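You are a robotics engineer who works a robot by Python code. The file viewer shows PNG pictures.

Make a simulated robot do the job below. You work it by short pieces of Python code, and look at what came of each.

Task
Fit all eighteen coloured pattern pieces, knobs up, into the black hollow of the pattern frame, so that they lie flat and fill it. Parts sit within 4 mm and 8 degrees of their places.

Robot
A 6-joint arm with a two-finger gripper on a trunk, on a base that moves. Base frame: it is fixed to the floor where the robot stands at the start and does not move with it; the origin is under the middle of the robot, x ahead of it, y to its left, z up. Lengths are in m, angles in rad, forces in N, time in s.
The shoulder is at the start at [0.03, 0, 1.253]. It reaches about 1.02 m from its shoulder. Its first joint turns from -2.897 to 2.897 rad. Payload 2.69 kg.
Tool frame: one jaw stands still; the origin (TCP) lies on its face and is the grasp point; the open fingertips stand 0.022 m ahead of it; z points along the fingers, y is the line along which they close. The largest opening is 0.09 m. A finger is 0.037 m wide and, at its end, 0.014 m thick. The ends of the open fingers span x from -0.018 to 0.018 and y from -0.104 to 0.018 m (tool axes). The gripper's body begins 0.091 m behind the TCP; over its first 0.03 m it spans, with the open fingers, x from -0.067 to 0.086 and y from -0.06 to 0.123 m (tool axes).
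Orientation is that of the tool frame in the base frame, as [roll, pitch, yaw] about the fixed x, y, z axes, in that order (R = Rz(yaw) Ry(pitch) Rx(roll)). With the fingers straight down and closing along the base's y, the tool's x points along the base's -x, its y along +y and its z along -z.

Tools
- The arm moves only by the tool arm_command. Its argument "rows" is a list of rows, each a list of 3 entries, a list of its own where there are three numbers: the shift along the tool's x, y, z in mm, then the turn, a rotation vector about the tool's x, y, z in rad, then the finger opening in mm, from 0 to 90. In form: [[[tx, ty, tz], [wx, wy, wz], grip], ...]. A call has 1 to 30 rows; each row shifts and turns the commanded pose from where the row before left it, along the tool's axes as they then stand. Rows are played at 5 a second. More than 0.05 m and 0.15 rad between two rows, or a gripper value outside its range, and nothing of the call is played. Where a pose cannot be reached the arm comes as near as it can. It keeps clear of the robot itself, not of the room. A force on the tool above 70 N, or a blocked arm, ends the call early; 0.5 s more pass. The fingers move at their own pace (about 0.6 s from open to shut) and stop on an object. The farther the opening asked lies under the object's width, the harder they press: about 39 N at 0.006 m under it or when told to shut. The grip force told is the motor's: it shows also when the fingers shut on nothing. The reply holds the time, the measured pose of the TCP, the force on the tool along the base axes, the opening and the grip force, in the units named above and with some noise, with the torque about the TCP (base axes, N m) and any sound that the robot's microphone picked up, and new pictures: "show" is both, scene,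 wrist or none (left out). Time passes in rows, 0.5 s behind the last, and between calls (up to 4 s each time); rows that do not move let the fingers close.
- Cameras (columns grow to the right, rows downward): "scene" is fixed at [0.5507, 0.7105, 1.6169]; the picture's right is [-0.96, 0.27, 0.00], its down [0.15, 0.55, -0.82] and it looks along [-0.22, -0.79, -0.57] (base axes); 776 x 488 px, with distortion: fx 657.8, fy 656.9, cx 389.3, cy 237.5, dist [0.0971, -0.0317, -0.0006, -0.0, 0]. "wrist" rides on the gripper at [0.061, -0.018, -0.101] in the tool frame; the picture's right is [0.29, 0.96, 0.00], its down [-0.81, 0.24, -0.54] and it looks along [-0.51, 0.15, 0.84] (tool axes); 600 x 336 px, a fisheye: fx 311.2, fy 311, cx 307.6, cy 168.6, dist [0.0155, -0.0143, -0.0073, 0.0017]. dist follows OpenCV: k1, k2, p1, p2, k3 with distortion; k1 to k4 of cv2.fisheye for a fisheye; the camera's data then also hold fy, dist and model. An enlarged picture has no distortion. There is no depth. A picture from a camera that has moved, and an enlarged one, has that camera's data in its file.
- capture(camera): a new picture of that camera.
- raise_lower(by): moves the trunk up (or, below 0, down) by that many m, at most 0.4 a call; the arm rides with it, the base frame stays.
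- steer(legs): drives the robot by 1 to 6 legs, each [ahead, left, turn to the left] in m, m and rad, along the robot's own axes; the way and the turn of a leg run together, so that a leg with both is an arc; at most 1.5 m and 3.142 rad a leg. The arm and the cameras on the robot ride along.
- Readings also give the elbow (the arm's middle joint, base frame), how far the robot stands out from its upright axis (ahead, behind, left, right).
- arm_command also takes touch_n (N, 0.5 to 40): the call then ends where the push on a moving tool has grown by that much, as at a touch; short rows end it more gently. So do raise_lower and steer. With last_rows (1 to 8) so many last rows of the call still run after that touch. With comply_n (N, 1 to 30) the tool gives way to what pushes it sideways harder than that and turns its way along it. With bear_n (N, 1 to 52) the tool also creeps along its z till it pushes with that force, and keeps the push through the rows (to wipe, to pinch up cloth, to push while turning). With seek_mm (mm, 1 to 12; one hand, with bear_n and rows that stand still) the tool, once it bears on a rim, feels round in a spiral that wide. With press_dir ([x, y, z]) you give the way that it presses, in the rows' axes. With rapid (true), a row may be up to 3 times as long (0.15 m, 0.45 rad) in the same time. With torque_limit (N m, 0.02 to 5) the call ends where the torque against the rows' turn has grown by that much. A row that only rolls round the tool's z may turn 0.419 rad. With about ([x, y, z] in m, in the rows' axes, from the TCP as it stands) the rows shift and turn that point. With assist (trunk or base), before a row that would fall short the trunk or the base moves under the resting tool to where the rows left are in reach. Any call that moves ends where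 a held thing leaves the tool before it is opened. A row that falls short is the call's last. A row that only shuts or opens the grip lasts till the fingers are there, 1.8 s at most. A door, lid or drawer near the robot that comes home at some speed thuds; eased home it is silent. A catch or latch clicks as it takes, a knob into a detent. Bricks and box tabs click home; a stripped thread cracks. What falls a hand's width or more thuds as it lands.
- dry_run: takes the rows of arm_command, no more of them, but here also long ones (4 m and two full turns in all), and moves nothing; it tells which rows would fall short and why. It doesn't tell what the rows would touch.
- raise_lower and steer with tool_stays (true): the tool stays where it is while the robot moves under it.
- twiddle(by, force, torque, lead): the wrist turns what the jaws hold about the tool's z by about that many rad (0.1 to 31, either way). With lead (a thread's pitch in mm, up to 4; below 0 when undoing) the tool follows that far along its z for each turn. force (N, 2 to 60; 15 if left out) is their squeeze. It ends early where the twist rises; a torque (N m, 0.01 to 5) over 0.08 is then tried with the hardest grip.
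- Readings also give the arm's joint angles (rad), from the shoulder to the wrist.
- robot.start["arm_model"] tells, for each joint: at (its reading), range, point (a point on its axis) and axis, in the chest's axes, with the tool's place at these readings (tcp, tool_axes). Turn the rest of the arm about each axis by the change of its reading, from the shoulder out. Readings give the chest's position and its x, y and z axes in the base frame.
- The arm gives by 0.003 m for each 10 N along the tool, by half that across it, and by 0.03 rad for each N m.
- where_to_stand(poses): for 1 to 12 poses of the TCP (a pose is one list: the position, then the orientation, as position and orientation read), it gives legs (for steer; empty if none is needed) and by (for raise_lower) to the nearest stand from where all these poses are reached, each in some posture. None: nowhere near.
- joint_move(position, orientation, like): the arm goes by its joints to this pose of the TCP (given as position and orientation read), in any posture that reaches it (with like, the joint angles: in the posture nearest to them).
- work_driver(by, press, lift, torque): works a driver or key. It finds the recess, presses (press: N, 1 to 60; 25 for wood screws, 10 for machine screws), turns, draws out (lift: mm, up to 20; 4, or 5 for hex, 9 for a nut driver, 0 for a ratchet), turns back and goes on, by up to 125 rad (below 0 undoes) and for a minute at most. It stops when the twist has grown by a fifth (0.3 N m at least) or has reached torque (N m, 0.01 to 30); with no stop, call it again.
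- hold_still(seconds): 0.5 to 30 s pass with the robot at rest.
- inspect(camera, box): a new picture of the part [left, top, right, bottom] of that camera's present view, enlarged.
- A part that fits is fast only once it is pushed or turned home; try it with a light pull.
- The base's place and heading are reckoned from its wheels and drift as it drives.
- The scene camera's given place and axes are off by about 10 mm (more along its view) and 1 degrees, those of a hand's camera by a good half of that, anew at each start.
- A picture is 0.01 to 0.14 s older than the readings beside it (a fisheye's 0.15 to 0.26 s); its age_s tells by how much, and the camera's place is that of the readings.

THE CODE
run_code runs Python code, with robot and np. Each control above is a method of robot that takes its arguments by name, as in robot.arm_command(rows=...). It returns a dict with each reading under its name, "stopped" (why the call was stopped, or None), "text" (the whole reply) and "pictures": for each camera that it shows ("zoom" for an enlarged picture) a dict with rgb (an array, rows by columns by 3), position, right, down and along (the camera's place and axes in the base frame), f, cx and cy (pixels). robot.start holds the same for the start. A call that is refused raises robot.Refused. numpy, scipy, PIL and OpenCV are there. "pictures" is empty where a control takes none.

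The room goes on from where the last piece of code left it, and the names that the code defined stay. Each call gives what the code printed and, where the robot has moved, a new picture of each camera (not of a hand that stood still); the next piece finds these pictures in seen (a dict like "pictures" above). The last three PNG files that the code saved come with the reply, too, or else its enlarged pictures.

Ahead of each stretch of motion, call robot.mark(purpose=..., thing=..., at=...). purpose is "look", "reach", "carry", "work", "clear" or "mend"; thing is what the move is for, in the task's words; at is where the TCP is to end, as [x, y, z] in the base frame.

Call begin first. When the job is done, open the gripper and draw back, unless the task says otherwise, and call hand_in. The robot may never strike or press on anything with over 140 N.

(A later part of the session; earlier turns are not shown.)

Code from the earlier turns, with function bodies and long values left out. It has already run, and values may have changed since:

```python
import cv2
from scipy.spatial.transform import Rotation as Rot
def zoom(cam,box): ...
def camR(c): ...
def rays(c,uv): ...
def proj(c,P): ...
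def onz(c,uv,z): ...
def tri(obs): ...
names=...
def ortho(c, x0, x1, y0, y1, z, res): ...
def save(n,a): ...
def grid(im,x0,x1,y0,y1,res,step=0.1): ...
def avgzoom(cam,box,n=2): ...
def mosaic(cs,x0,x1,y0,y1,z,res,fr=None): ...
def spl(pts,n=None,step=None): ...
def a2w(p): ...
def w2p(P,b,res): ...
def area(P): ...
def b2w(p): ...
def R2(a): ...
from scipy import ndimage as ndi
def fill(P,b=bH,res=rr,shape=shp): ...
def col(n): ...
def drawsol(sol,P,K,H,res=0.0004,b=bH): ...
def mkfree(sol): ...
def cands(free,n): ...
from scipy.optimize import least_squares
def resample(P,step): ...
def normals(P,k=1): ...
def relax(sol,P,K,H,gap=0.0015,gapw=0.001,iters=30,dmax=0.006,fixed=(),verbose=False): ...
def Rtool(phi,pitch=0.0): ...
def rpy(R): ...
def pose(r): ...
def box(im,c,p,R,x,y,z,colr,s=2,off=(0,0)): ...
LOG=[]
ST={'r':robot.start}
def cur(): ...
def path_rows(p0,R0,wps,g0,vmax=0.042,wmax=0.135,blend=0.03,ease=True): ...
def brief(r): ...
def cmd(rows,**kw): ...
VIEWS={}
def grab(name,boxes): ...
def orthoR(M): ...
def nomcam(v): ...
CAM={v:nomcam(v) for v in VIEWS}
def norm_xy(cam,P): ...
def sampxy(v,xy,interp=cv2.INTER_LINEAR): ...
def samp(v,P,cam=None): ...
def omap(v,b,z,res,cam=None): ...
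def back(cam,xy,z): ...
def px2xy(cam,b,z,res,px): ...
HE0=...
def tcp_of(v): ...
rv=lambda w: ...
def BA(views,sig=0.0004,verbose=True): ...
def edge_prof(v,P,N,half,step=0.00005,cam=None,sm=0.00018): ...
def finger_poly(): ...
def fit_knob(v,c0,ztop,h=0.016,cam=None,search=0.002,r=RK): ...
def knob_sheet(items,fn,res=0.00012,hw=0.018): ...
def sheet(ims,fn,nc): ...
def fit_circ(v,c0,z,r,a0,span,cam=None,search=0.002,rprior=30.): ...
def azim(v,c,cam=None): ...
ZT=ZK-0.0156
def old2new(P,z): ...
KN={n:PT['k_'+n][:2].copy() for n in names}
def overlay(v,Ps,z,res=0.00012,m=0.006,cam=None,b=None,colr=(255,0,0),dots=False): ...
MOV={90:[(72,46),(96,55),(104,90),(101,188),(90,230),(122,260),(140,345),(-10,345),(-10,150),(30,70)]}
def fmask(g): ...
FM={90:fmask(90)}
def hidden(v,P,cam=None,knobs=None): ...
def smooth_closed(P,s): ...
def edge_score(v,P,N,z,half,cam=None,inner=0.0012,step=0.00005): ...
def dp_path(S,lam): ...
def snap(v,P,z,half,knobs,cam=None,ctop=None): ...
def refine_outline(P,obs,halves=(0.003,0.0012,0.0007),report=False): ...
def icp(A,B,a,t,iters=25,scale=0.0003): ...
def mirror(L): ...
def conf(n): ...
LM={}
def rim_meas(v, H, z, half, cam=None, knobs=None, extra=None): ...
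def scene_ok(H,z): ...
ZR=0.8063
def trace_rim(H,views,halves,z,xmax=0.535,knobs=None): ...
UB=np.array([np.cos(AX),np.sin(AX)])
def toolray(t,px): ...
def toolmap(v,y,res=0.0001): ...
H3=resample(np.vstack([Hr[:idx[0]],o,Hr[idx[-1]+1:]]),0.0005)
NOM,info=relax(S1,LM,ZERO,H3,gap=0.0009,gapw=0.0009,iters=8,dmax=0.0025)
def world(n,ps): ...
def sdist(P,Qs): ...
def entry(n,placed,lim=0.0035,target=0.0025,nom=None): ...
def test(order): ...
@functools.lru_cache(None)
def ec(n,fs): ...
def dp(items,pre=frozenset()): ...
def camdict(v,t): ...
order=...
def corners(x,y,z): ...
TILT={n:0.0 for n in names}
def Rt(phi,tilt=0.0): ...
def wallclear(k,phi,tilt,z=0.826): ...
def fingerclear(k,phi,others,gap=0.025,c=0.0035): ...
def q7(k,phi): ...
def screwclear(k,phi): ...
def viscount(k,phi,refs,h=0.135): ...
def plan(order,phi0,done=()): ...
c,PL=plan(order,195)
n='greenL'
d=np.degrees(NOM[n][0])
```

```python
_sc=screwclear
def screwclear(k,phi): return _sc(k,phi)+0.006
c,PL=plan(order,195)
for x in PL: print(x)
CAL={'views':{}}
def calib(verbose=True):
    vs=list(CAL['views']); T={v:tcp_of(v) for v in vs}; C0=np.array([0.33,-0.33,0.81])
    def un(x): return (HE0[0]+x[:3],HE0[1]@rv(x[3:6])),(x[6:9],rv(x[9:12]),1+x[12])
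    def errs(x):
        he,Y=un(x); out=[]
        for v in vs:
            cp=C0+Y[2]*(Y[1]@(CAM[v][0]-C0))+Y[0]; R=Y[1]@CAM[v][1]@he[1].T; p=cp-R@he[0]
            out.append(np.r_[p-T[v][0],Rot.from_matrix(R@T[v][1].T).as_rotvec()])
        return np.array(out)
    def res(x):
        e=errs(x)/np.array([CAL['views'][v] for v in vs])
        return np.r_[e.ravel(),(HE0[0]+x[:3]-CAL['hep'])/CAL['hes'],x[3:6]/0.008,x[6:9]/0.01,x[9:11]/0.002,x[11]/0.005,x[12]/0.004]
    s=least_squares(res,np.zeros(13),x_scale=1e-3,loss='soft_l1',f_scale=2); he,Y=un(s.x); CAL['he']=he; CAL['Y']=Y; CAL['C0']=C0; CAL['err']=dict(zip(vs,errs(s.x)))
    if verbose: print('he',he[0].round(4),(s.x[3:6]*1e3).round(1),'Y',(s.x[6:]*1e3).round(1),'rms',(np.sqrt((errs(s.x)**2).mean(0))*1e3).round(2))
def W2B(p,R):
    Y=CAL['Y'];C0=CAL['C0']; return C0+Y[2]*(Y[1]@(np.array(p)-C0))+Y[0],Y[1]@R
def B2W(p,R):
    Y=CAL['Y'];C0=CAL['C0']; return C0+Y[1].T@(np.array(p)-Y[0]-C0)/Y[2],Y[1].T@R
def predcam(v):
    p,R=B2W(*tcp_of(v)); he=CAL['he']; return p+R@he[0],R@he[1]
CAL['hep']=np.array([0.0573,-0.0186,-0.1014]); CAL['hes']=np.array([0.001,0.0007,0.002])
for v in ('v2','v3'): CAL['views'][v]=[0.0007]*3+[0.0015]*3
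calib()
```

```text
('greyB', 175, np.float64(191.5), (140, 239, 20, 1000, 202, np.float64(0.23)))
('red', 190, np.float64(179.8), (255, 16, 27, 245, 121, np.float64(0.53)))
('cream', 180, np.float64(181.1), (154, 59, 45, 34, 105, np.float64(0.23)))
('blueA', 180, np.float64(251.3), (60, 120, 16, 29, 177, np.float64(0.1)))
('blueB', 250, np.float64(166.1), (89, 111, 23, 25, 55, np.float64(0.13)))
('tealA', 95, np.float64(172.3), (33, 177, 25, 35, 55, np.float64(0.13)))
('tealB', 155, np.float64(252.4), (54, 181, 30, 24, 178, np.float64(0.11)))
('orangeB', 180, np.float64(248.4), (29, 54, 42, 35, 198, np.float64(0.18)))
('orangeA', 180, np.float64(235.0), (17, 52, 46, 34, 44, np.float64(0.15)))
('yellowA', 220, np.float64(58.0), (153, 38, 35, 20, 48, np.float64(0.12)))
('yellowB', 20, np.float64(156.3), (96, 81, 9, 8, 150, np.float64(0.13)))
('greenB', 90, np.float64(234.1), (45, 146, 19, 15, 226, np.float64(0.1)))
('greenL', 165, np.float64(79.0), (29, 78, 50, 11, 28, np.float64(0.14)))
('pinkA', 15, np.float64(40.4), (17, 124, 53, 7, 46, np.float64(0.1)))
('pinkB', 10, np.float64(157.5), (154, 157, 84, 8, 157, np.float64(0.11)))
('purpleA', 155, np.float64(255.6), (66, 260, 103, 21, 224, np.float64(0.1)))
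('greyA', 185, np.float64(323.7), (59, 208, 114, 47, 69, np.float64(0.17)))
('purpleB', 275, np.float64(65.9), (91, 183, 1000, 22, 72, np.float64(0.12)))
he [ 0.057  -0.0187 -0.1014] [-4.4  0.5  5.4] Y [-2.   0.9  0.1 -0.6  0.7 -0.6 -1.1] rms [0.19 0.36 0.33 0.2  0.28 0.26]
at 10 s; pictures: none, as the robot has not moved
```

```python
def est(v):
    """actual TCP pose (base frame) at view v, from the measured camera"""
    he=CAL['he']; R=CAM[v][1]@he[1].T; return W2B(CAM[v][0]-R@he[0],R)
TOP=ZT
def pickpose(n,phi,dz,c):
    R=Rt(np.radians(phi),TILT[n]); return np.r_[KN[n],TOP+dz]+R[:,1]*(0.007+c)-R[:,2]*0.022,R
p0,R0=est('v3')
p1,R1=W2B(*pickpose('greyB',190,0.030,0.0035))
rows=path_rows(p0,R0,[(p1,R1,25)],90,vmax=0.03)
print(len(rows),p1.round(4))
robot.mark(purpose='reach',thing='light grey pattern piece',at=p1.tolist())
r=cmd(rows)
ts=grab('v4',[[x,y,x+110,y+110] for y in (0,85) for x in (100,185,270,355)]+[[440,0,550,110]])
print(tcp_of('v4')[0].round(4))
Z=zoom('scene',[320,210,410,275]); save('a.png',Z['rgb']); save('b.png',zoom('wrist',[190,0,390,200])['rgb'])
```

```text
6 [ 0.3393 -0.3284  0.8532]
t 11.8 p [0.3399, -0.3285, 0.8547] rpy [-3.14, 0.003, -2.968] F [-0.8, -0.1, 0.6] gap 0.0248 gf 0.0 stopped: None
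[ 0.3396 -0.3281  0.8549]
at 12 s; pictures: scene, wrist, a.png, b.png
```

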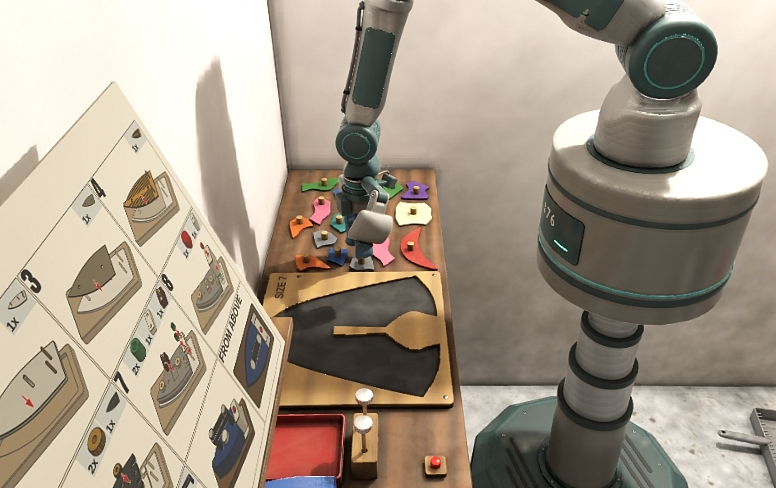

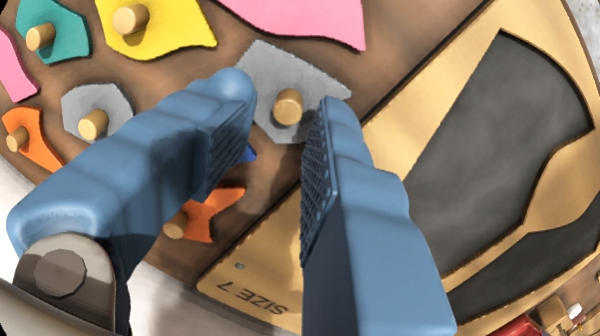

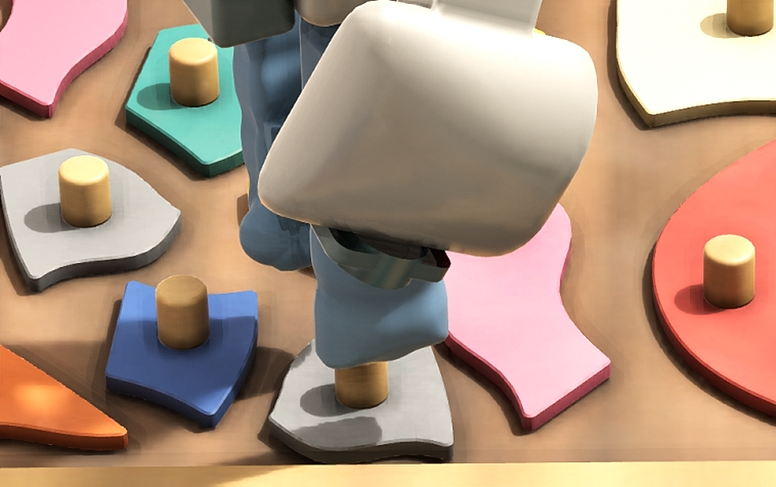

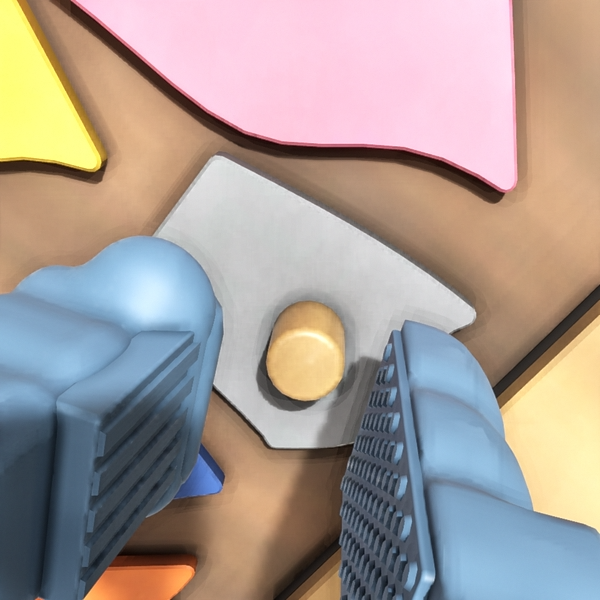

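```python
MOV[25]=[(222,64),(243,64),(259,80),(261,150),(250,170),(215,205),(200,205),(165,235),(136,290),(140,345),(-10,345),(0,210),(60,160),(150,105),(185,80)]
FM[25]=fmask(25); VIEWS['v4']['g']=25
POSE={n:(0.0,KN[n].copy()) for n in names}     # planar pose of each piece
LEVEL={n:ZT for n in names}                      # height of its top
NL={n:normals(smooth_closed(LM[n],1.5)) for n in names}
def curv_ok(P,lim=0.25):
    N=normals(smooth_closed(P,1.0)); a=np.linalg.norm(np.roll(N,-2,0)-np.roll(N,2,0),axis=1); return ndi.maximum_filter1d(a,3,mode='wrap')<lim
CO={n:curv_ok(LM[n]) for n in names}
HELD={}
def all_knobs(skip=()): return [np.r_[POSE[n][1],LEVEL[n]+0.016] for n in names if n not in skip]
def piece_pts(n,step=2):
    a,t=POSE[n]; m=CO[n].copy(); m[np.arange(len(m))%step!=0]=False
    P=LM[n][m]@R2(a).T+t; N=NL[n][m]@R2(a).T
    return np.c_[P,np.full(len(P),LEVEL[n]-0.0005)],np.c_[N,np.zeros(len(N))]
def rim_pts(step=3):
    m=curv_ok(H3); m[np.arange(len(m))%step!=0]=False; N=normals(smooth_closed(H3,1.5))[m]
    return np.c_[H3[m],np.full(m.sum(),ZR)],np.c_[N,np.zeros(m.sum())]
def measure(v,cam,P,N,kind,half,knobs,occl=None):
    """returns the edge points' camera coordinates (normalised), weights and score profiles"""
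    q=(P-cam[0])@cam[1]; vis=q[:,2]>0.02
    vis&=~hidden(v,P,cam,knobs)&~hidden(v,P-N*0.0015,cam,knobs)&~hidden(v,P+N*0.001,cam,knobs)
    if v.startswith('scene'):
        uv=norm_xy(cam,P)*657.8+[389.3,237.5]; vis&=~((uv[:,0]<295)&(uv[:,1]>315))
    if occl is not None: vis&=~occl(P,cam)
    idx=np.nonzero(vis)[0]
    if len(idx)<3: return None
    step=0.00005 if half<0.0012 else 0.0001
    t,c,g,ok=edge_prof(v,P[idx],N[idx],half+0.0008,step=step,cam=cam)
    ci,ok2=samp(v,P[idx]-N[idx]*(half+0.0013),cam); ok&=ok2
    if ok.sum()<3: return None
    idx,c,ci=idx[ok],c[ok],ci[ok]
    c=ndi.gaussian_filter1d(c,0.00012/step,axis=1,mode='nearest')
    ch=lambda a:a/np.maximum(np.linalg.norm(a,axis=-1,keepdims=True),1)
    if kind=='rim':
        good=(ci[:,0]>70)&(ci[:,2]<0.88*ci[:,0])&(ci[:,1]>0.66*ci[:,0])
    else:
        med=np.median(ci,0); good=np.linalg.norm(ch(ci)-ch(med),axis=1)<0.12
    dl=np.linalg.norm(c,axis=2)/np.maximum(np.linalg.norm(ci,axis=1),20)[:,None]
    dc=np.linalg.norm(ch(c)-ch(ci)[:,None],axis=2)
    D=np.sqrt(np.maximum(1-dl,0)**2+((2.0 if kind!='rim' else 1.0)*dc)**2)
    G=np.gradient(D,axis=1)/step*1e-3; sh=int(0.0005/step); Dp=np.c_[np.repeat(D[:,:1],sh,1),D[:,:-sh]]
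    S=np.sqrt(np.maximum(G,0))*np.exp(-(Dp/0.5)**2)*good[:,None]
    return idx,t,S
def peaks(t,S,half,sig=None):
    Wn=(np.abs(t)<=half)*np.exp(-0.5*(t/(sig or half*1.2))**2); k=np.clip((S*Wn).argmax(1),1,len(t)-2); i=np.arange(len(S))
    a,b,c=S[i,k-1],S[i,k],S[i,k+1]; pk=(b>=a)&(b>=c)
    d=np.clip(0.5*(a-c)/np.minimum(a-2*b+c,-1e-6),-0.5,0.5)
    return t[k]+d*(t[1]-t[0]),np.minimum(b/0.8,1)**2*pk*(b>0.25)
def fitview(v,fixed,free=(),rim=True,halves=(0.0025,0.001,0.0005,0.0004),prior=(0.0015,0.003),cam0=None,occl=None,skip=(),verbose=True,freeprior=(0.003,0.06),lockcam=False):
    cam0=cam0 or predcam(v); cam=cam0; P0_={n:POSE[n] for n in free}
    for half in halves:
        knobs=all_knobs(skip); obs=[]
        for n in list(fixed)+list(free)+(['rim'] if rim else []):
            P,N=rim_pts() if n=='rim' else piece_pts(n)
            m=measure(v,cam,P,N,'rim' if n=='rim' else 'piece',half,knobs,occl)
            if m is None: continue
            idx,t,S=m; e,w=peaks(t,S,half); P,N=P[idx],N[idx]
            d=P-cam[0]; tn=(d[:,:2]*N[:,:2]).sum(1)/-d[:,2]; rng=np.linalg.norm(d,axis=1)/-d[:,2]
            w=w*np.where(tn>-0.1,1,0.5)/(1+((rng-1)/0.4)**2)
            k=w>0.02
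            if k.sum()<3: continue
            obs.append((n,norm_xy(cam,P[k]+N[k]*e[k,None]),P[k],N[k],w[k]))
        def un(x): return (cam[0]+x[:3],rv(x[3:6])@cam[1])
        sg=max(half/5,0.0001)
        def res(x,split=False):
            c=un(x); r=[]
            for n,xy,P,N,w in obs:
                Q=back(c,xy,P[:,2]); e=((Q-P)*N).sum(1)
                if n in free:
                    y=x[6+3*list(free).index(n):][:3]; u=P[:,:2]-POSE[n][1]; e=e-N[:,:2]@y[:2]-y[2]*(N[:,1]*u[:,0]-N[:,0]*u[:,1])
                r.append(e if split else np.sign(e)*np.sqrt(np.log1p((e/sg)**2)*w)*0.35)
            if split: return r
            k=1e-3 if lockcam else 1
            r+=[(c[0]-cam0[0])/prior[0]/k,Rot.from_matrix(c[1]@cam0[1].T).as_rotvec()/prior[1]/k]
            for i,n in enumerate(free):
                y=x[6+3*i:][:3]; r+=[(POSE[n][1]+y[:2]-P0_[n][1])/freeprior[0],[(POSE[n][0]+y[2]-P0_[n][0])/freeprior[1]]]
            return np.concatenate(r)
        s=least_squares(res,np.zeros(6+3*len(free)),x_scale=1e-3,max_nfev=25,diff_step=None)
        rs=res(s.x,True); cam=un(s.x)
        for i,n in enumerate(free): y=s.x[6+3*i:][:3]; POSE[n]=(POSE[n][0]+y[2],POSE[n][1]+y[:2])
    cov=np.linalg.inv(s.jac.T@s.jac); sd=np.sqrt(np.diag(cov)); CAM[v]=cam; VIEWS[v]['cov']=cov; VIEWS[v]['obs']=obs
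    if verbose:
        print(v,'cam-pred',((cam[0]-cam0[0])*1e3).round(2),(Rot.from_matrix(cam[1]@cam0[1].T).as_rotvec()*1e3).round(1),'sd',(sd[:6]*1e3).round(2))
        print('  ',' '.join('%s:%d %.2f/%.2f'%(o[0],o[4].sum(),np.median(e)*1e3,np.median(np.abs(e))*1e3) for o,e in zip(obs,rs)))
        for i,n in enumerate(free): print('   %s moved'%n,((POSE[n][1]-P0_[n][1])*1e3).round(2),'%.2f deg'%np.degrees(POSE[n][0]-P0_[n][0]),'sd',(sd[6+3*i:8+3*i]*1e3).round(2),'%.2f'%np.degrees(sd[8+3*i]))
    return cam
def show(v,ctr,hw,ns,z=None,res=0.00015,extra=(),rim=True):
    z=z or ZR; b=(ctr[0]-hw,ctr[0]+hw,ctr[1]-hw,ctr[1]+hw); im=omap(v,b,z,res).copy(); cam=CAM[v]
    sets=[(np.c_[world(n,POSE[n])[::3],np.full(len(LM[n][::3]),LEVEL[n]-0.0005)],(255,0,0) if n!='red' else (0,0,255)) for n in ns]+([(np.c_[H3[::3],np.full(len(H3[::3]),ZR)],(0,200,255))] if rim else [])+list(extra)
    for P,cl in sets:
        for p in (w2p(back(cam,norm_xy(cam,P),z)[:,:2],b,res)*16).round().astype(int): cv2.circle(im,tuple(p),16,cl,-1,cv2.LINE_AA,4)
    return im
# refit the merged outlines to the overview views
for v in ('v2','v3','scene'):
    fr={'v2':[n for n in names if n not in('greyB','blueB','orangeB','pinkB','yellowB')],'v3':['greyB','blueB','orangeB','yellowB'],'scene':['pinkB']}[v]
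    fitview(v,[],fr,rim=False,halves=(0.0005,0.0004),cam0=CAM[v],lockcam=True)
fitview('v4',['greyB','pinkB','yellowB','greyA','tealB','orangeB'])
CAL['views']['v4']=[0.0006]*3+[0.0015]*3; calib()
save('a.png',show('v4',KN['greyB'],0.1,names,z=ZT,res=0.00018))
```

```text
v2 cam-pred [ 0. -0. -0.] [0. 0. 0.] sd [0. 0. 0. 0. 0. 0.]
   greenL:27 0.00/0.03 blueA:40 0.01/0.01 tealA:41 0.00/0.02 greenB:76 0.02/0.03 purpleA:84 -0.03/0.05 pinkA:40 0.02/0.04 purpleB:64 0.00/0.01 cream:177 0.04/0.04 yellowA:95 0.03/0.04 tealB:31 0.04/0.05 orangeA:20 0.03/0.04 greyA:34 -0.00/0.02 red:152 -0.01/0.02
   greenL moved [-0.16  0.04] -0.03 deg sd [0.12 0.07] 0.13
   blueA moved [ 0.02 -0.05] -0.09 deg sd [0.06 0.09] 0.25
   tealA moved [0.08 0.07] -0.11 deg sd [0.05 0.1 ] 0.17
   greenB moved [-0.02 -0.09] 0.07 deg sd [0.05 0.06] 0.10
   purpleA moved [0.03 0.1 ] -0.03 deg sd [0.05 0.07] 0.10
   pinkA moved [-0.01 -0.  ] 0.08 deg sd [0.09 0.14] 0.11
   purpleB moved [0.01 0.04] 0.03 deg sd [0.05 0.07] 0.12
   cream moved [0.06 0.04] 0.01 deg sd [0.03 0.04] 0.07
   yellowA moved [0.   0.03] 0.01 deg sd [0.04 0.06] 0.12
   tealB moved [-0.06 -0.06] 0.11 deg sd [0.09 0.09] 0.32
   orangeA moved [-0.03  0.01] 0.05 deg sd [0.13 0.15] 0.27
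   greyA moved [-0.02 -0.02] -0.03 deg sd [0.06 0.1 ] 0.25
   red moved [-0.02  0.02] -0.03 deg sd [0.03 0.11] 0.08
v3 cam-pred [-0. -0. -0.] [0. 0. 0.] sd [0. 0. 0. 0. 0. 0.]
   greyB:105 -0.00/0.03 blueB:55 0.04/0.04 orangeB:69 0.00/0.03 yellowB:86 0.05/0.05
   greyB moved [0.05 0.  ] -0.02 deg sd [0.04 0.05] 0.18
   blueB moved [-0.01 -0.03] 0.07 deg sd [0.06 0.07] 0.18
   orangeB moved [ 0.03 -0.06] -0.08 deg sd [0.05 0.09] 0.17
   yellowB moved [0.14 0.14] -0.26 deg sd [0.05 0.07] 0.14
scene cam-pred [-0.  0.  0.] [ 0. -0. -0.] sd [0. 0. 0. 0. 0. 0.]
   pinkB:8 -0.01/0.04
   pinkB moved [ 0.01 -0.08] -0.26 deg sd [0.16 0.3 ] 0.36
v4 cam-pred [-0.55 -0.15 -0.91] [ 3.4 -0.9 -1.9] sd [0.28 0.24 0.1  1.23 1.82 0.86]
   greyB:20 -0.04/0.05 pinkB:73 -0.02/0.06 yellowB:73 0.01/0.04 greyA:10 0.01/0.05 orangeB:2 0.05/0.05 rim:44 -0.02/0.03
he [ 0.057  -0.0186 -0.1014] [-5.8  0.4  6.2] Y [-1.8  0.8  0.8 -0.8 -0.1 -0.7 -2.3] rms [0.19 0.23 0.46 1.54 0.46 0.88]
at 12 s; pictures: a.png
```

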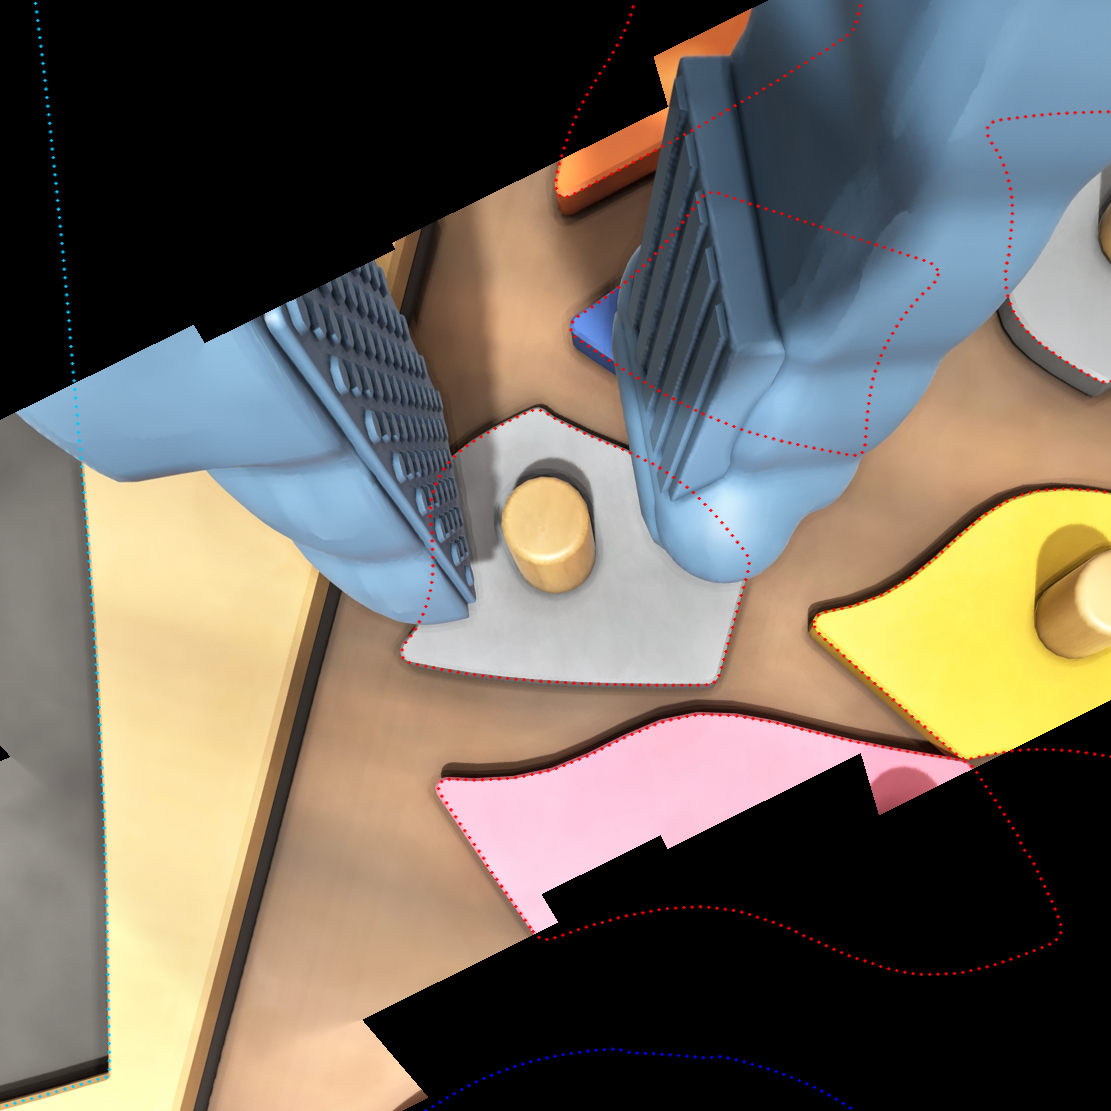

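```python
def tcpW(v):
    he=CAL['he']; R=CAM[v][1]@he[1].T; return CAM[v][0]-R@he[0],R
def pickpose(n,phi,dz,c):
    R=Rt(np.radians(phi),TILT[n]); return np.r_[POSE[n][1],TOP+dz]+R[:,1]*(0.007+c)-R[:,2]*0.022,R
p0,R0=tcpW('v4')
pa,R1=pickpose('greyB',190,0.008,0.003); pb,_=pickpose('greyB',190,0.003,0.0006)
print(p0.round(4),pb.round(4),Rot.from_matrix(R0.T@R1).as_rotvec().round(4))
rows=path_rows(p0,R0,[(pa,R1,25),(pb,R1,25)],25,vmax=0.005,blend=0,ease=False)
robot.mark(purpose='reach',thing='light grey pattern piece',at=W2B(pb,R1)[0].tolist())
r=cmd(rows,touch_n=4)
if not r['stopped']:
    r=cmd([[[0,0,0],[0,0,0],10]])
ts=grab('v5',[[x,y,x+110,y+110] for y in (0,85) for x in (100,185,270,355)]+[[440,0,550,110]])
save('a.png',zoom('scene',[330,220,400,275])['rgb']); save('b.png',zoom('wrist',[200,20,380,200])['rgb'])
```

```text
[ 0.3411 -0.329   0.8541] [ 0.3419 -0.3322  0.8261] [ 0.0021  0.0037 -0.0003]
t 13.8 p [0.3407, -0.3311, 0.8283] rpy [-3.14, 0.002, -2.966] F [-0.3, -1.3, 0.8] gap 0.0248 gf 0.1 stopped: stopped in row 6: the force on the tool changed by as much as was asked; the commanded pose now lies on the row's line, as far along as the tool got
at 14 s; pictures: scene, wrist, a.png, b.png
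```

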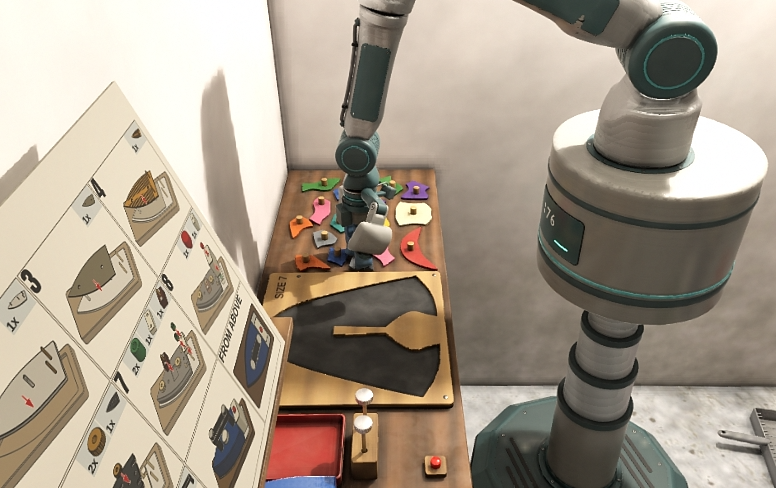

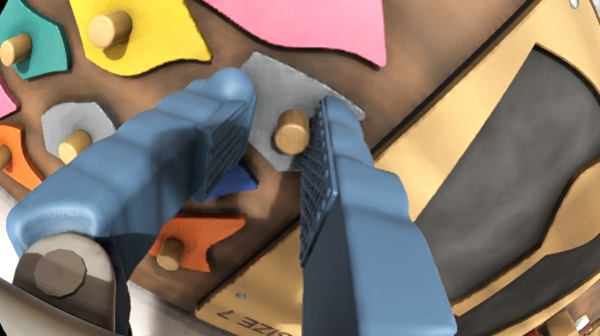

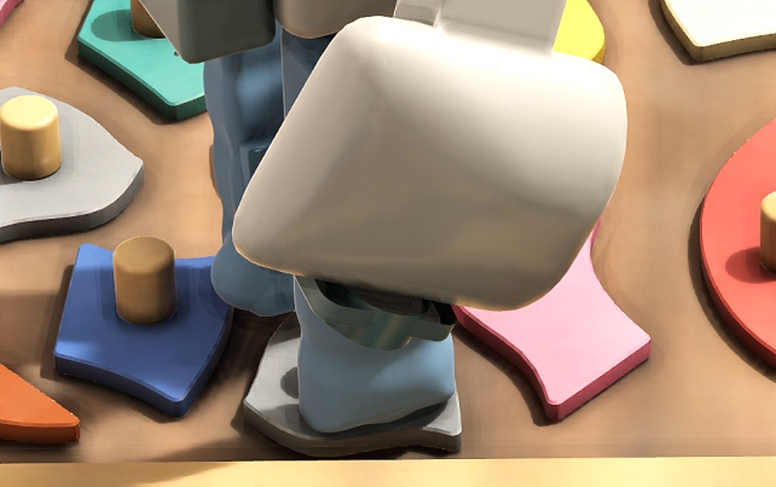

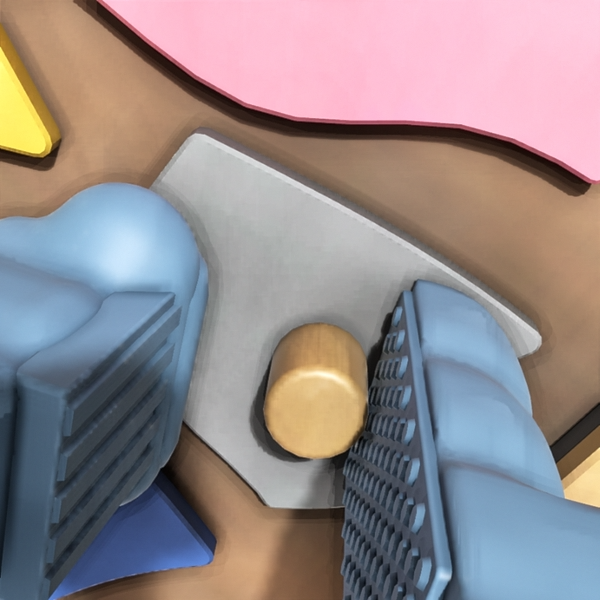

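```python
print(ST['r']['text'])
VIEWS['v5']['g']=25
fitview('v5',['pinkB','yellowB','greyA','tealB','orangeB','blueB'],['greyB'])
p0,R0=tcpW('v5'); print(p0.round(4),'tip above top',(p0[2]-0.022-ZT)*1e3,'knob in tool',(R0.T@(np.r_[POSE['greyB'][1],ZT]-p0)*1e3).round(2))
CAL['views']['v5']=[0.0006]*3+[0.0015]*3; calib()
```

```text
time_s: 13.8
position: [0.3407, -0.3311, 0.8283]
orientation: [-3.14, 0.002, -2.966]
contact_force: [-0.3, -1.3, 0.8]
wrist_torque: [-0.02, 0.0, -0.02]
finger_gap: 0.0248
grip_force: 0.1
joint angles: [0.344, 1.035, 0.0, 1.897, 0.01, 0.204, -0.525]
elbow: [0.2277, -0.2935, 1.4288]
joints allow a turn about the tool's z of: [3.491, -2.443]
trunk travel left (down, up): [-0.322, 0.218]
robot x, y, heading: [-0.1491, -0.1654, 0.001]
stands out: [0.554, 0.27, 0.27, 0.27]
chest position: [-0.1463, -0.1707, 1.2531]
chest axes: [[1.0, 0.003, -0.0032], [-0.0029, 1.0, 0.001], [0.0032, -0.001, 1.0]]
stopped in row 6: the force on the tool changed by as much as was asked; the commanded pose now lies on the row's line, as far along as the tool got
v5 cam-pred [-0.18 -2.16 -0.16] [ 2.5  0.7 -2.5] sd [0.29 0.28 0.13 1.76 2.26 0.97]
   pinkB:94 0.00/0.03 yellowB:55 -0.01/0.04 greyA:3 0.10/0.12 greyB:26 0.01/0.01 rim:19 -0.05/0.05
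   greyB moved [ 0.76 -1.68] -0.15 deg sd [0.09 0.17] 0.34
[ 0.342  -0.3338  0.8279] tip above top 4.748604912931942 knob in tool [-0.59 -7.83 26.73]
he [ 0.0571 -0.0186 -0.1014] [-6.6  1.9  6.2] Y [-1.8  1.6  1.1 -0.  -0.4  0.7 -2.4] rms [0.16 0.84 0.45 1.64 0.54 1.29]
at 14 s; pictures: none, as the robot has not moved
```

```python
def scenegrab(name,boxes):
    VIEWS[name]={'tiles':[zoom('scene',b) for b in boxes]}; CAM[name]=CAM['scene']
scenegrab('scene5',[[330,220,400,275],[290,220,360,275]])
b1=show('v5',KN['greyB']+[-0.03,-0.01],0.08,names,z=ZT,res=0.00018)
b2=show('scene5',KN['greyB']+[-0.0,-0.01],0.06,names,z=ZT,res=0.000135)
save('a.png',np.hstack([b1[:888,:888],b2[:888,:888]]))
for v in ('v4','v5'):
    print(v,nomcam(v)[0],VIEWS[v]['r']['position'],VIEWS[v]['r']['orientation'],VIEWS[v]['tiles'][0]['age_s'],VIEWS[v]['r']['joint angles'],VIEWS[v]['r']['chest position'],VIEWS[v]['r']['chest axes'])
print(LOG[-1][0])
```

```text
v4 [ 0.2821 -0.3561  0.956 ] [0.3399, -0.3285, 0.8547] [-3.14, 0.003, -2.968] 0.226 [0.337, 0.97, 0.0, 1.934, 0.01, 0.23, -0.52] [-0.1462, -0.1707, 1.2531] [[1.0, 0.003, -0.0033], [-0.003, 1.0, 0.001], [0.0033, -0.001, 1.0]]
v5 [ 0.2827 -0.3591  0.9301] [0.3407, -0.3311, 0.8283] [-3.14, 0.002, -2.966] 0.247 [0.344, 1.035, 0.0, 1.897, 0.01, 0.204, -0.525] [-0.1463, -0.1707, 1.2531] [[1.0, 0.003, -0.0032], [-0.0029, 1.0, 0.001], [0.0032, -0.001, 1.0]]
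[[[-0.030929356476882688, -0.18946890710352288, 4.744868885137688], [0.0004280291070566813, 0.0007711656487779626, -7.065555305669931e-05], 25.0], [[-0.034575142607699096, -0.18744026724953305, 4.744924291780208], [0.0004280291070566781, 0.000771165648777966, -7.065555305676996e-05], 25.0], [[-0.03822111337373869, -0.1854118620692292, 4.744976018579584], [0.0004280291070566782, 0.0007711656487779662, -7.06555530567869e-05], 25.0], [[-0.041867265920493446, -0.18338369315017855, 4.745024065495323], [0.00042802910705667816, 0.0007711656487779652, -7.065555305671605e-05], 25.0], [[-0.037429914270505696, -0.496226121205452, 4.667036354919745], [0.00035615368333372695, 0.0006416701148231787, -5.8790944480910064e-05], 25.0], [[-2.8970984832366884e-15, -2.054932079399113, 4.281108498748187], [0.0, 0.0, 0.0], 25.0]]
at 14 s; pictures: a.png
```

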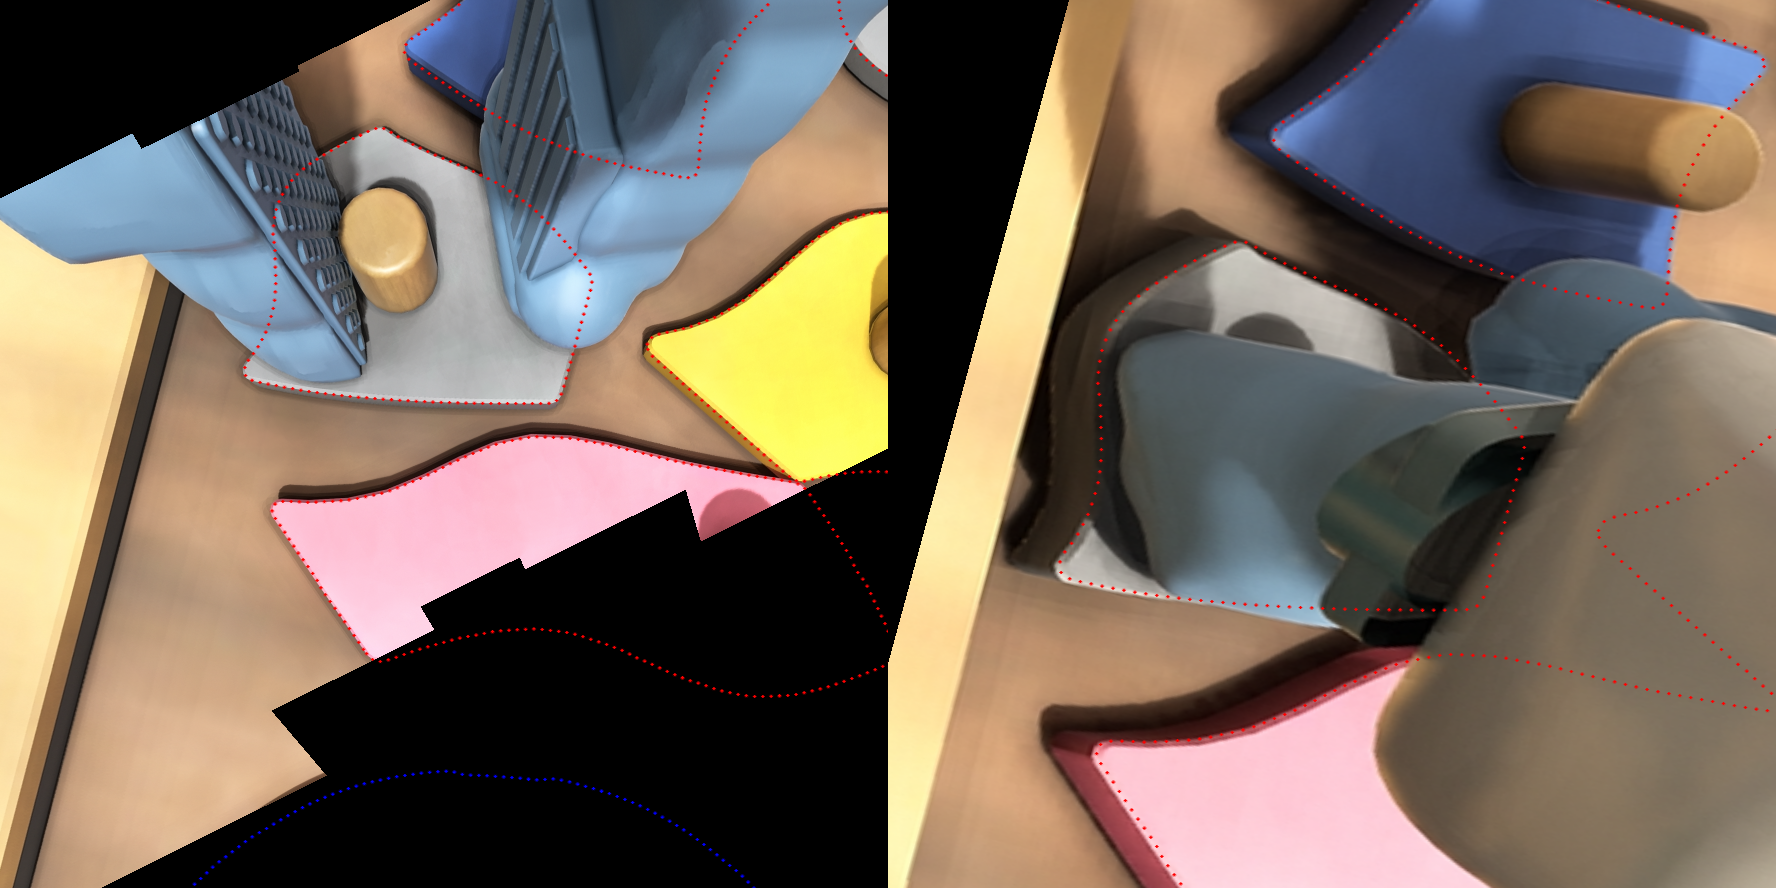

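```python
STD=[[x,y,x+110,y+110] for y in (0,85) for x in (100,185,270,355)]+[[440,0,550,110],[440,85,550,195],[10,0,120,110]]
ts=grab('v5b',STD); VIEWS['v5b']['g']=25
print(nomcam('v5b')[0],nomcam('v5')[0])
fitview('v5b',['pinkB','yellowB','greyA','tealB','orangeB','blueB'],['greyB'],cam0=CAM['v5'],prior=(0.003,0.006))
p0,R0=tcpW('v5b'); print(p0.round(4),'tip above top',(p0[2]-0.022-ZT)*1e3,'knob in tool',(R0.T@(np.r_[POSE['greyB'][1],ZT]-p0)*1e3).round(2))
ts=[t for t in VIEWS['v4']['tiles']]
fitview('v4',['pinkB','yellowB','greyA','tealB','orangeB','blueB'],cam0=CAM['v4'],prior=(0.003,0.006)); print(tcpW('v4')[0].round(4))
for v,e in CAL['err'].items(): print(v,(e*1e3).round(2))
```

```text
[ 0.2827 -0.3591  0.9301] [ 0.2827 -0.3591  0.9301]
v5b cam-pred [-0.07 -0.48 -0.13] [ 3.2 -0.7  1.1] sd [0.24 0.2  0.08 1.02 1.85 0.64]
   pinkB:90 -0.00/0.02 yellowB:89 -0.00/0.05 greyA:6 0.01/0.09 tealB:17 0.07/0.09 greyB:29 0.01/0.02 rim:34 -0.01/0.03
   greyB moved [-0.    0.05] -0.01 deg sd [0.09 0.2 ] 0.35
[ 0.342  -0.3341  0.8278] tip above top 4.686637118424319 knob in tool [-0.58 -7.56 26.66]
v4 cam-pred [-0.43 -0.81 -0.1 ] [ 4.1 -3.4 -0.7] sd [0.39 0.28 0.11 1.39 2.56 0.92]
   pinkB:95 0.01/0.03 yellowB:68 -0.02/0.05 greyA:6 0.15/0.15 orangeB:2 -0.04/0.04 rim:45 -0.02/0.03
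[ 0.3411 -0.3296  0.8542]
v2 [ 0.03 -0.12 -0.17 -0.98  0.46  0.89]
v3 [ 0.26  0.72  0.83 -2.01  0.06  1.4 ]
v4 [-0.17  0.58 -0.21  1.59 -0.87 -0.66]
v5 [-0.03 -1.4  -0.21  1.78  0.46 -1.87]
at 14 s; pictures: 156_zoom.png, 157_zoom.png, 158_zoom.png
```

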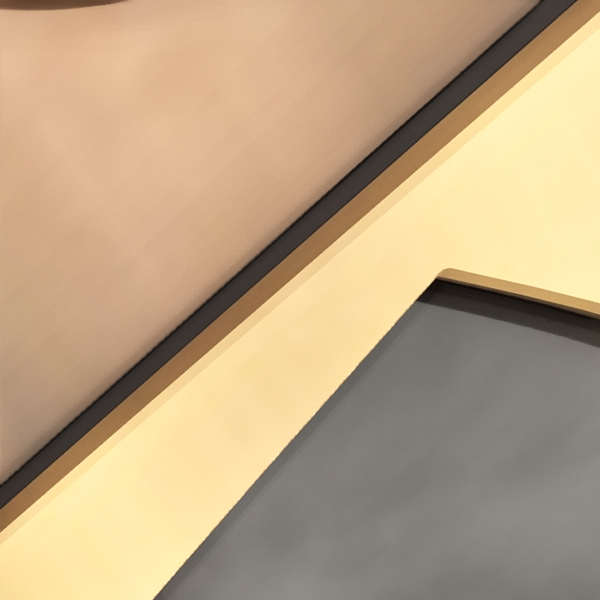

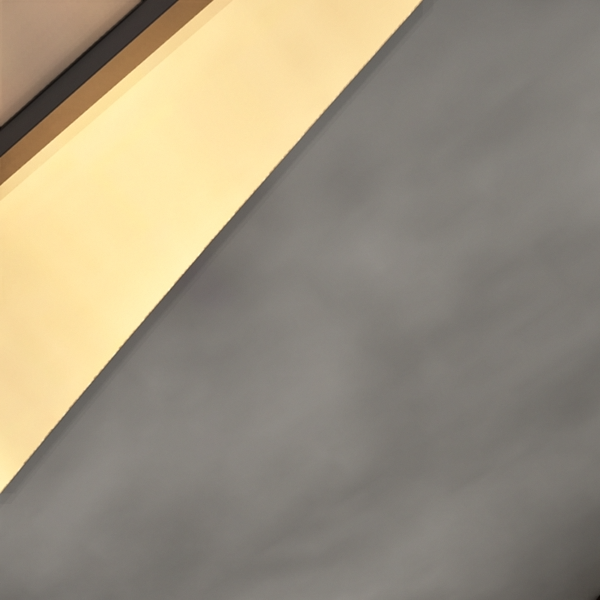

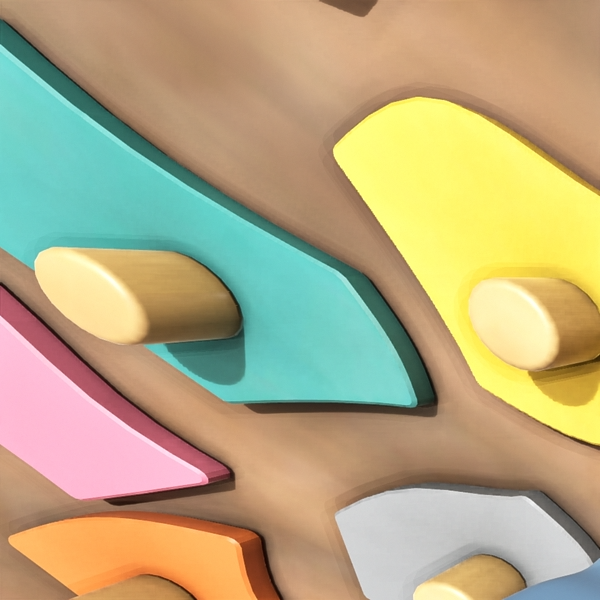

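```python
tw=zoom('wrist',[180,40,300,160]); tsn=zoom('scene',[335,235,395,275])
he=CAL['he']
im=tw['rgb'].copy(); 
cw={**tw,'position':he[0],'right':he[1][:,0],'down':he[1][:,1],'along':he[1][:,2]}
box(im,cw,np.zeros(3),np.eye(3),(-0.018,0.018),(-0.025,-0.039),(0.022,0.01),(255,0,0),1)
box(im,cw,np.zeros(3),np.eye(3),(-0.018,0.018),(0,0.014),(0.022,0.01),(255,0,0),1)
save('a.png',im)
im=cv2.resize(tsn['rgb'],None,fx=1.5,fy=1.5); cs=camdict('scene',tsn)
box(im,cs,p0,R0,(-0.018,0.018),(-0.025,-0.039),(0.022,0.01),(255,0,0),1.5); box(im,cs,p0,R0,(-0.018,0.018),(0,0.014),(0.022,0.01),(255,0,0),1.5); save('b.png',im)
```

```text
at 14 s; pictures: a.png, b.png
```

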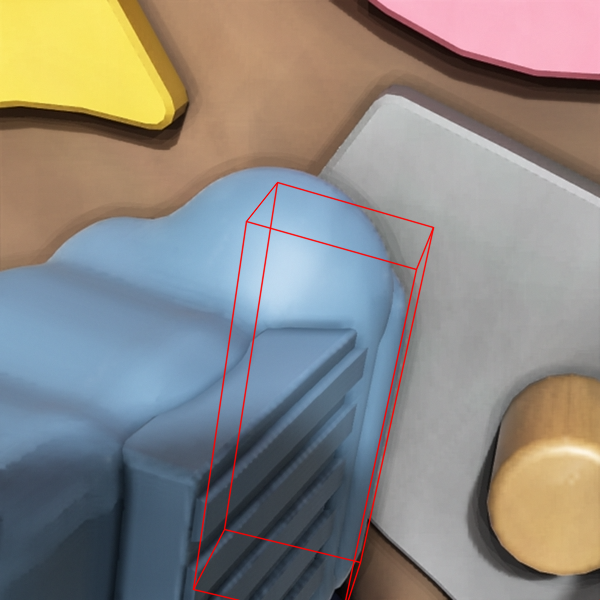

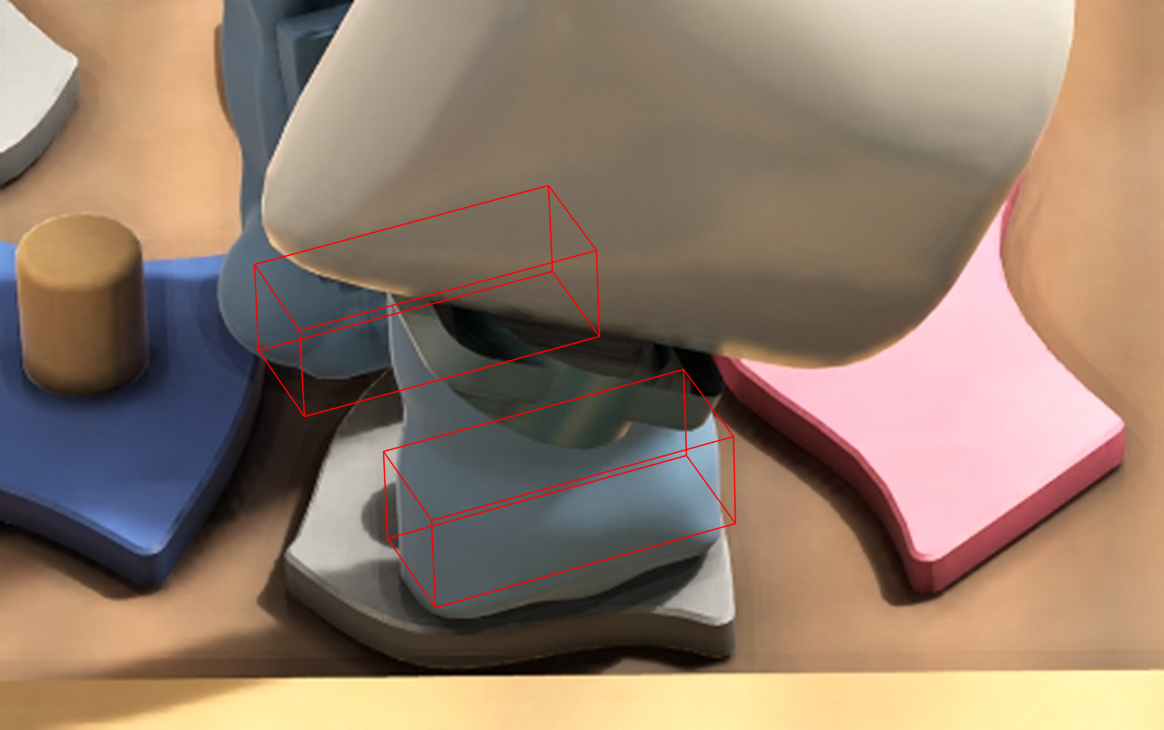

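```python
r=cmd([[[0,0,-0.6],[0,0,0],25],[[0,0,0],[0,0,0],10]])
print(r['text'])
ts=grab('v6',STD); VIEWS['v6']['g']=14
save('a.png',zoom('scene',[335,235,395,275])['rgb']); save('b.png',zoom('wrist',[200,20,380,200])['rgb'])
```

```text
t 14.5 p [0.3398, -0.3326, 0.8305] rpy [-3.135, -0.002, -2.966] F [-0.4, 0.1, 6.5] gap 0.0124 gf 10.6 stopped: None
time_s: 14.5
position: [0.3398, -0.3326, 0.8305]
orientation: [-3.135, -0.002, -2.966]
contact_force: [-0.4, 0.1, 6.5]
wrist_torque: [-0.03, 0.01, -0.03]
finger_gap: 0.0124
grip_force: 10.6
joint angles: [0.34, 1.03, 0.0, 1.897, -0.031, 0.208, -0.483]
elbow: [0.2263, -0.2925, 1.4295]
joints allow a turn about the tool's z of: [3.491, -2.443]
trunk travel left (down, up): [-0.322, 0.218]
robot x, y, heading: [-0.1491, -0.1654, 0.001]
stands out: [0.554, 0.27, 0.27, 0.27]
chest position: [-0.1467, -0.1706, 1.2532]
chest axes: [[1.0, 0.003, -0.0029], [-0.003, 1.0, 0.0009], [0.0029, -0.0009, 1.0]]
at 15 s; pictures: scene, wrist, a.png, b.png
```

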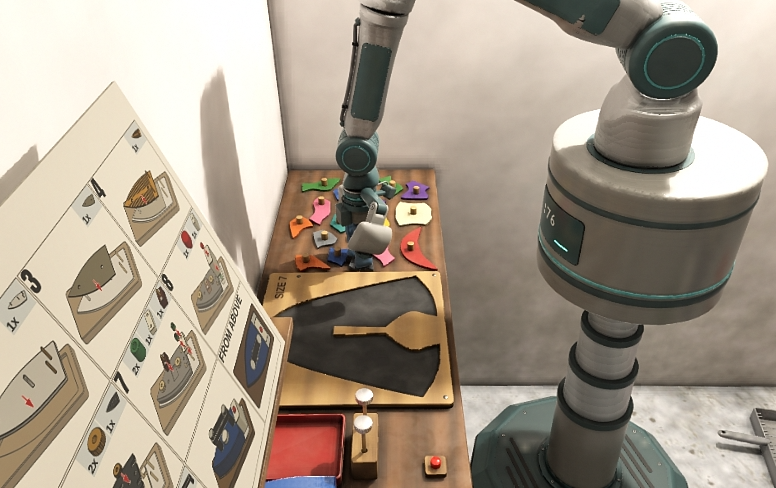

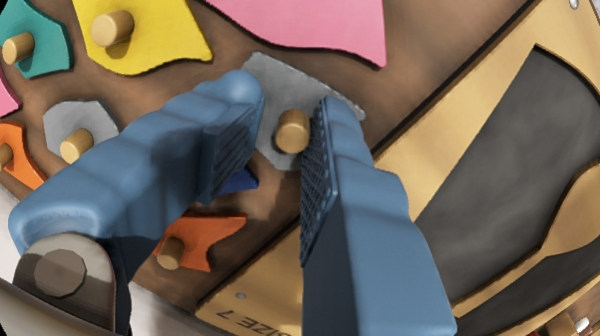

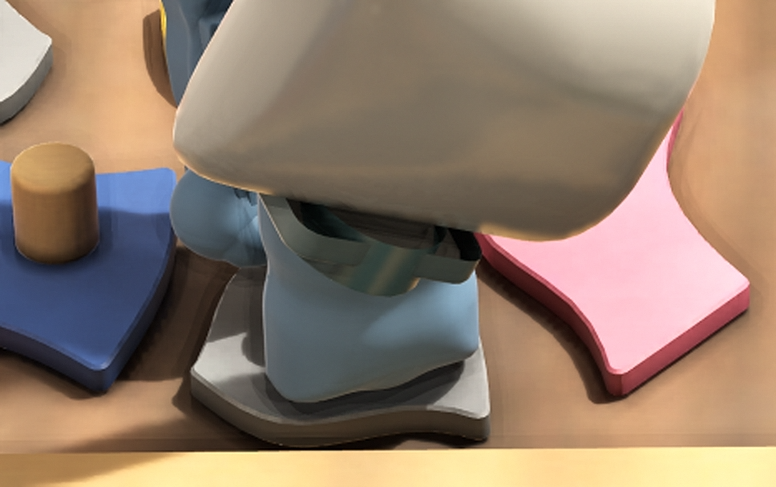

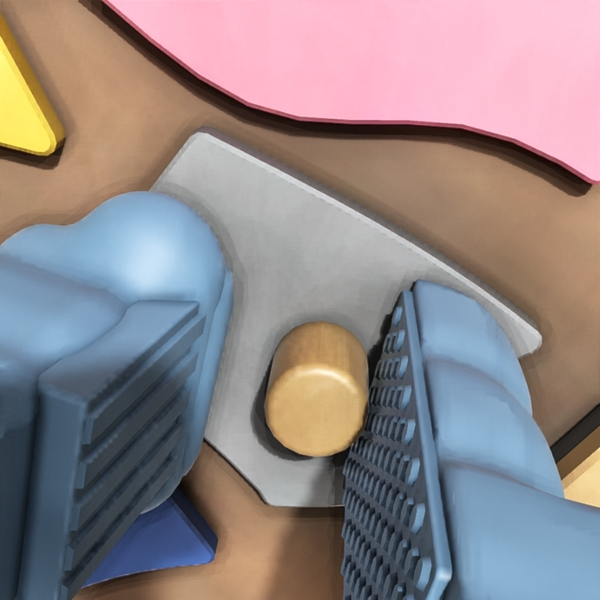

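```python
r=robot.hold_still(seconds=0.5); ST['r']=r; brief(r); print(r['wrist_torque'],r['joint angles'])
ts=grab('v6',STD); VIEWS['v6']['g']=14
save('a.png',zoom('scene',[335,235,395,275])['rgb']); save('b.png',zoom('wrist',[200,20,380,200])['rgb'])
```

```text
t 15.0 p [0.3399, -0.3327, 0.8308] rpy [-3.133, 0.0, -2.976] F [-0.4, -2.5, 5.8] gap 0.0118 gf 12.6 stopped: None
[-0.03, -0.01, -0.02] [0.339, 1.03, 0.0, 1.899, -0.037, 0.208, -0.468]
at 15 s; pictures: scene, wrist, a.png, b.png
```

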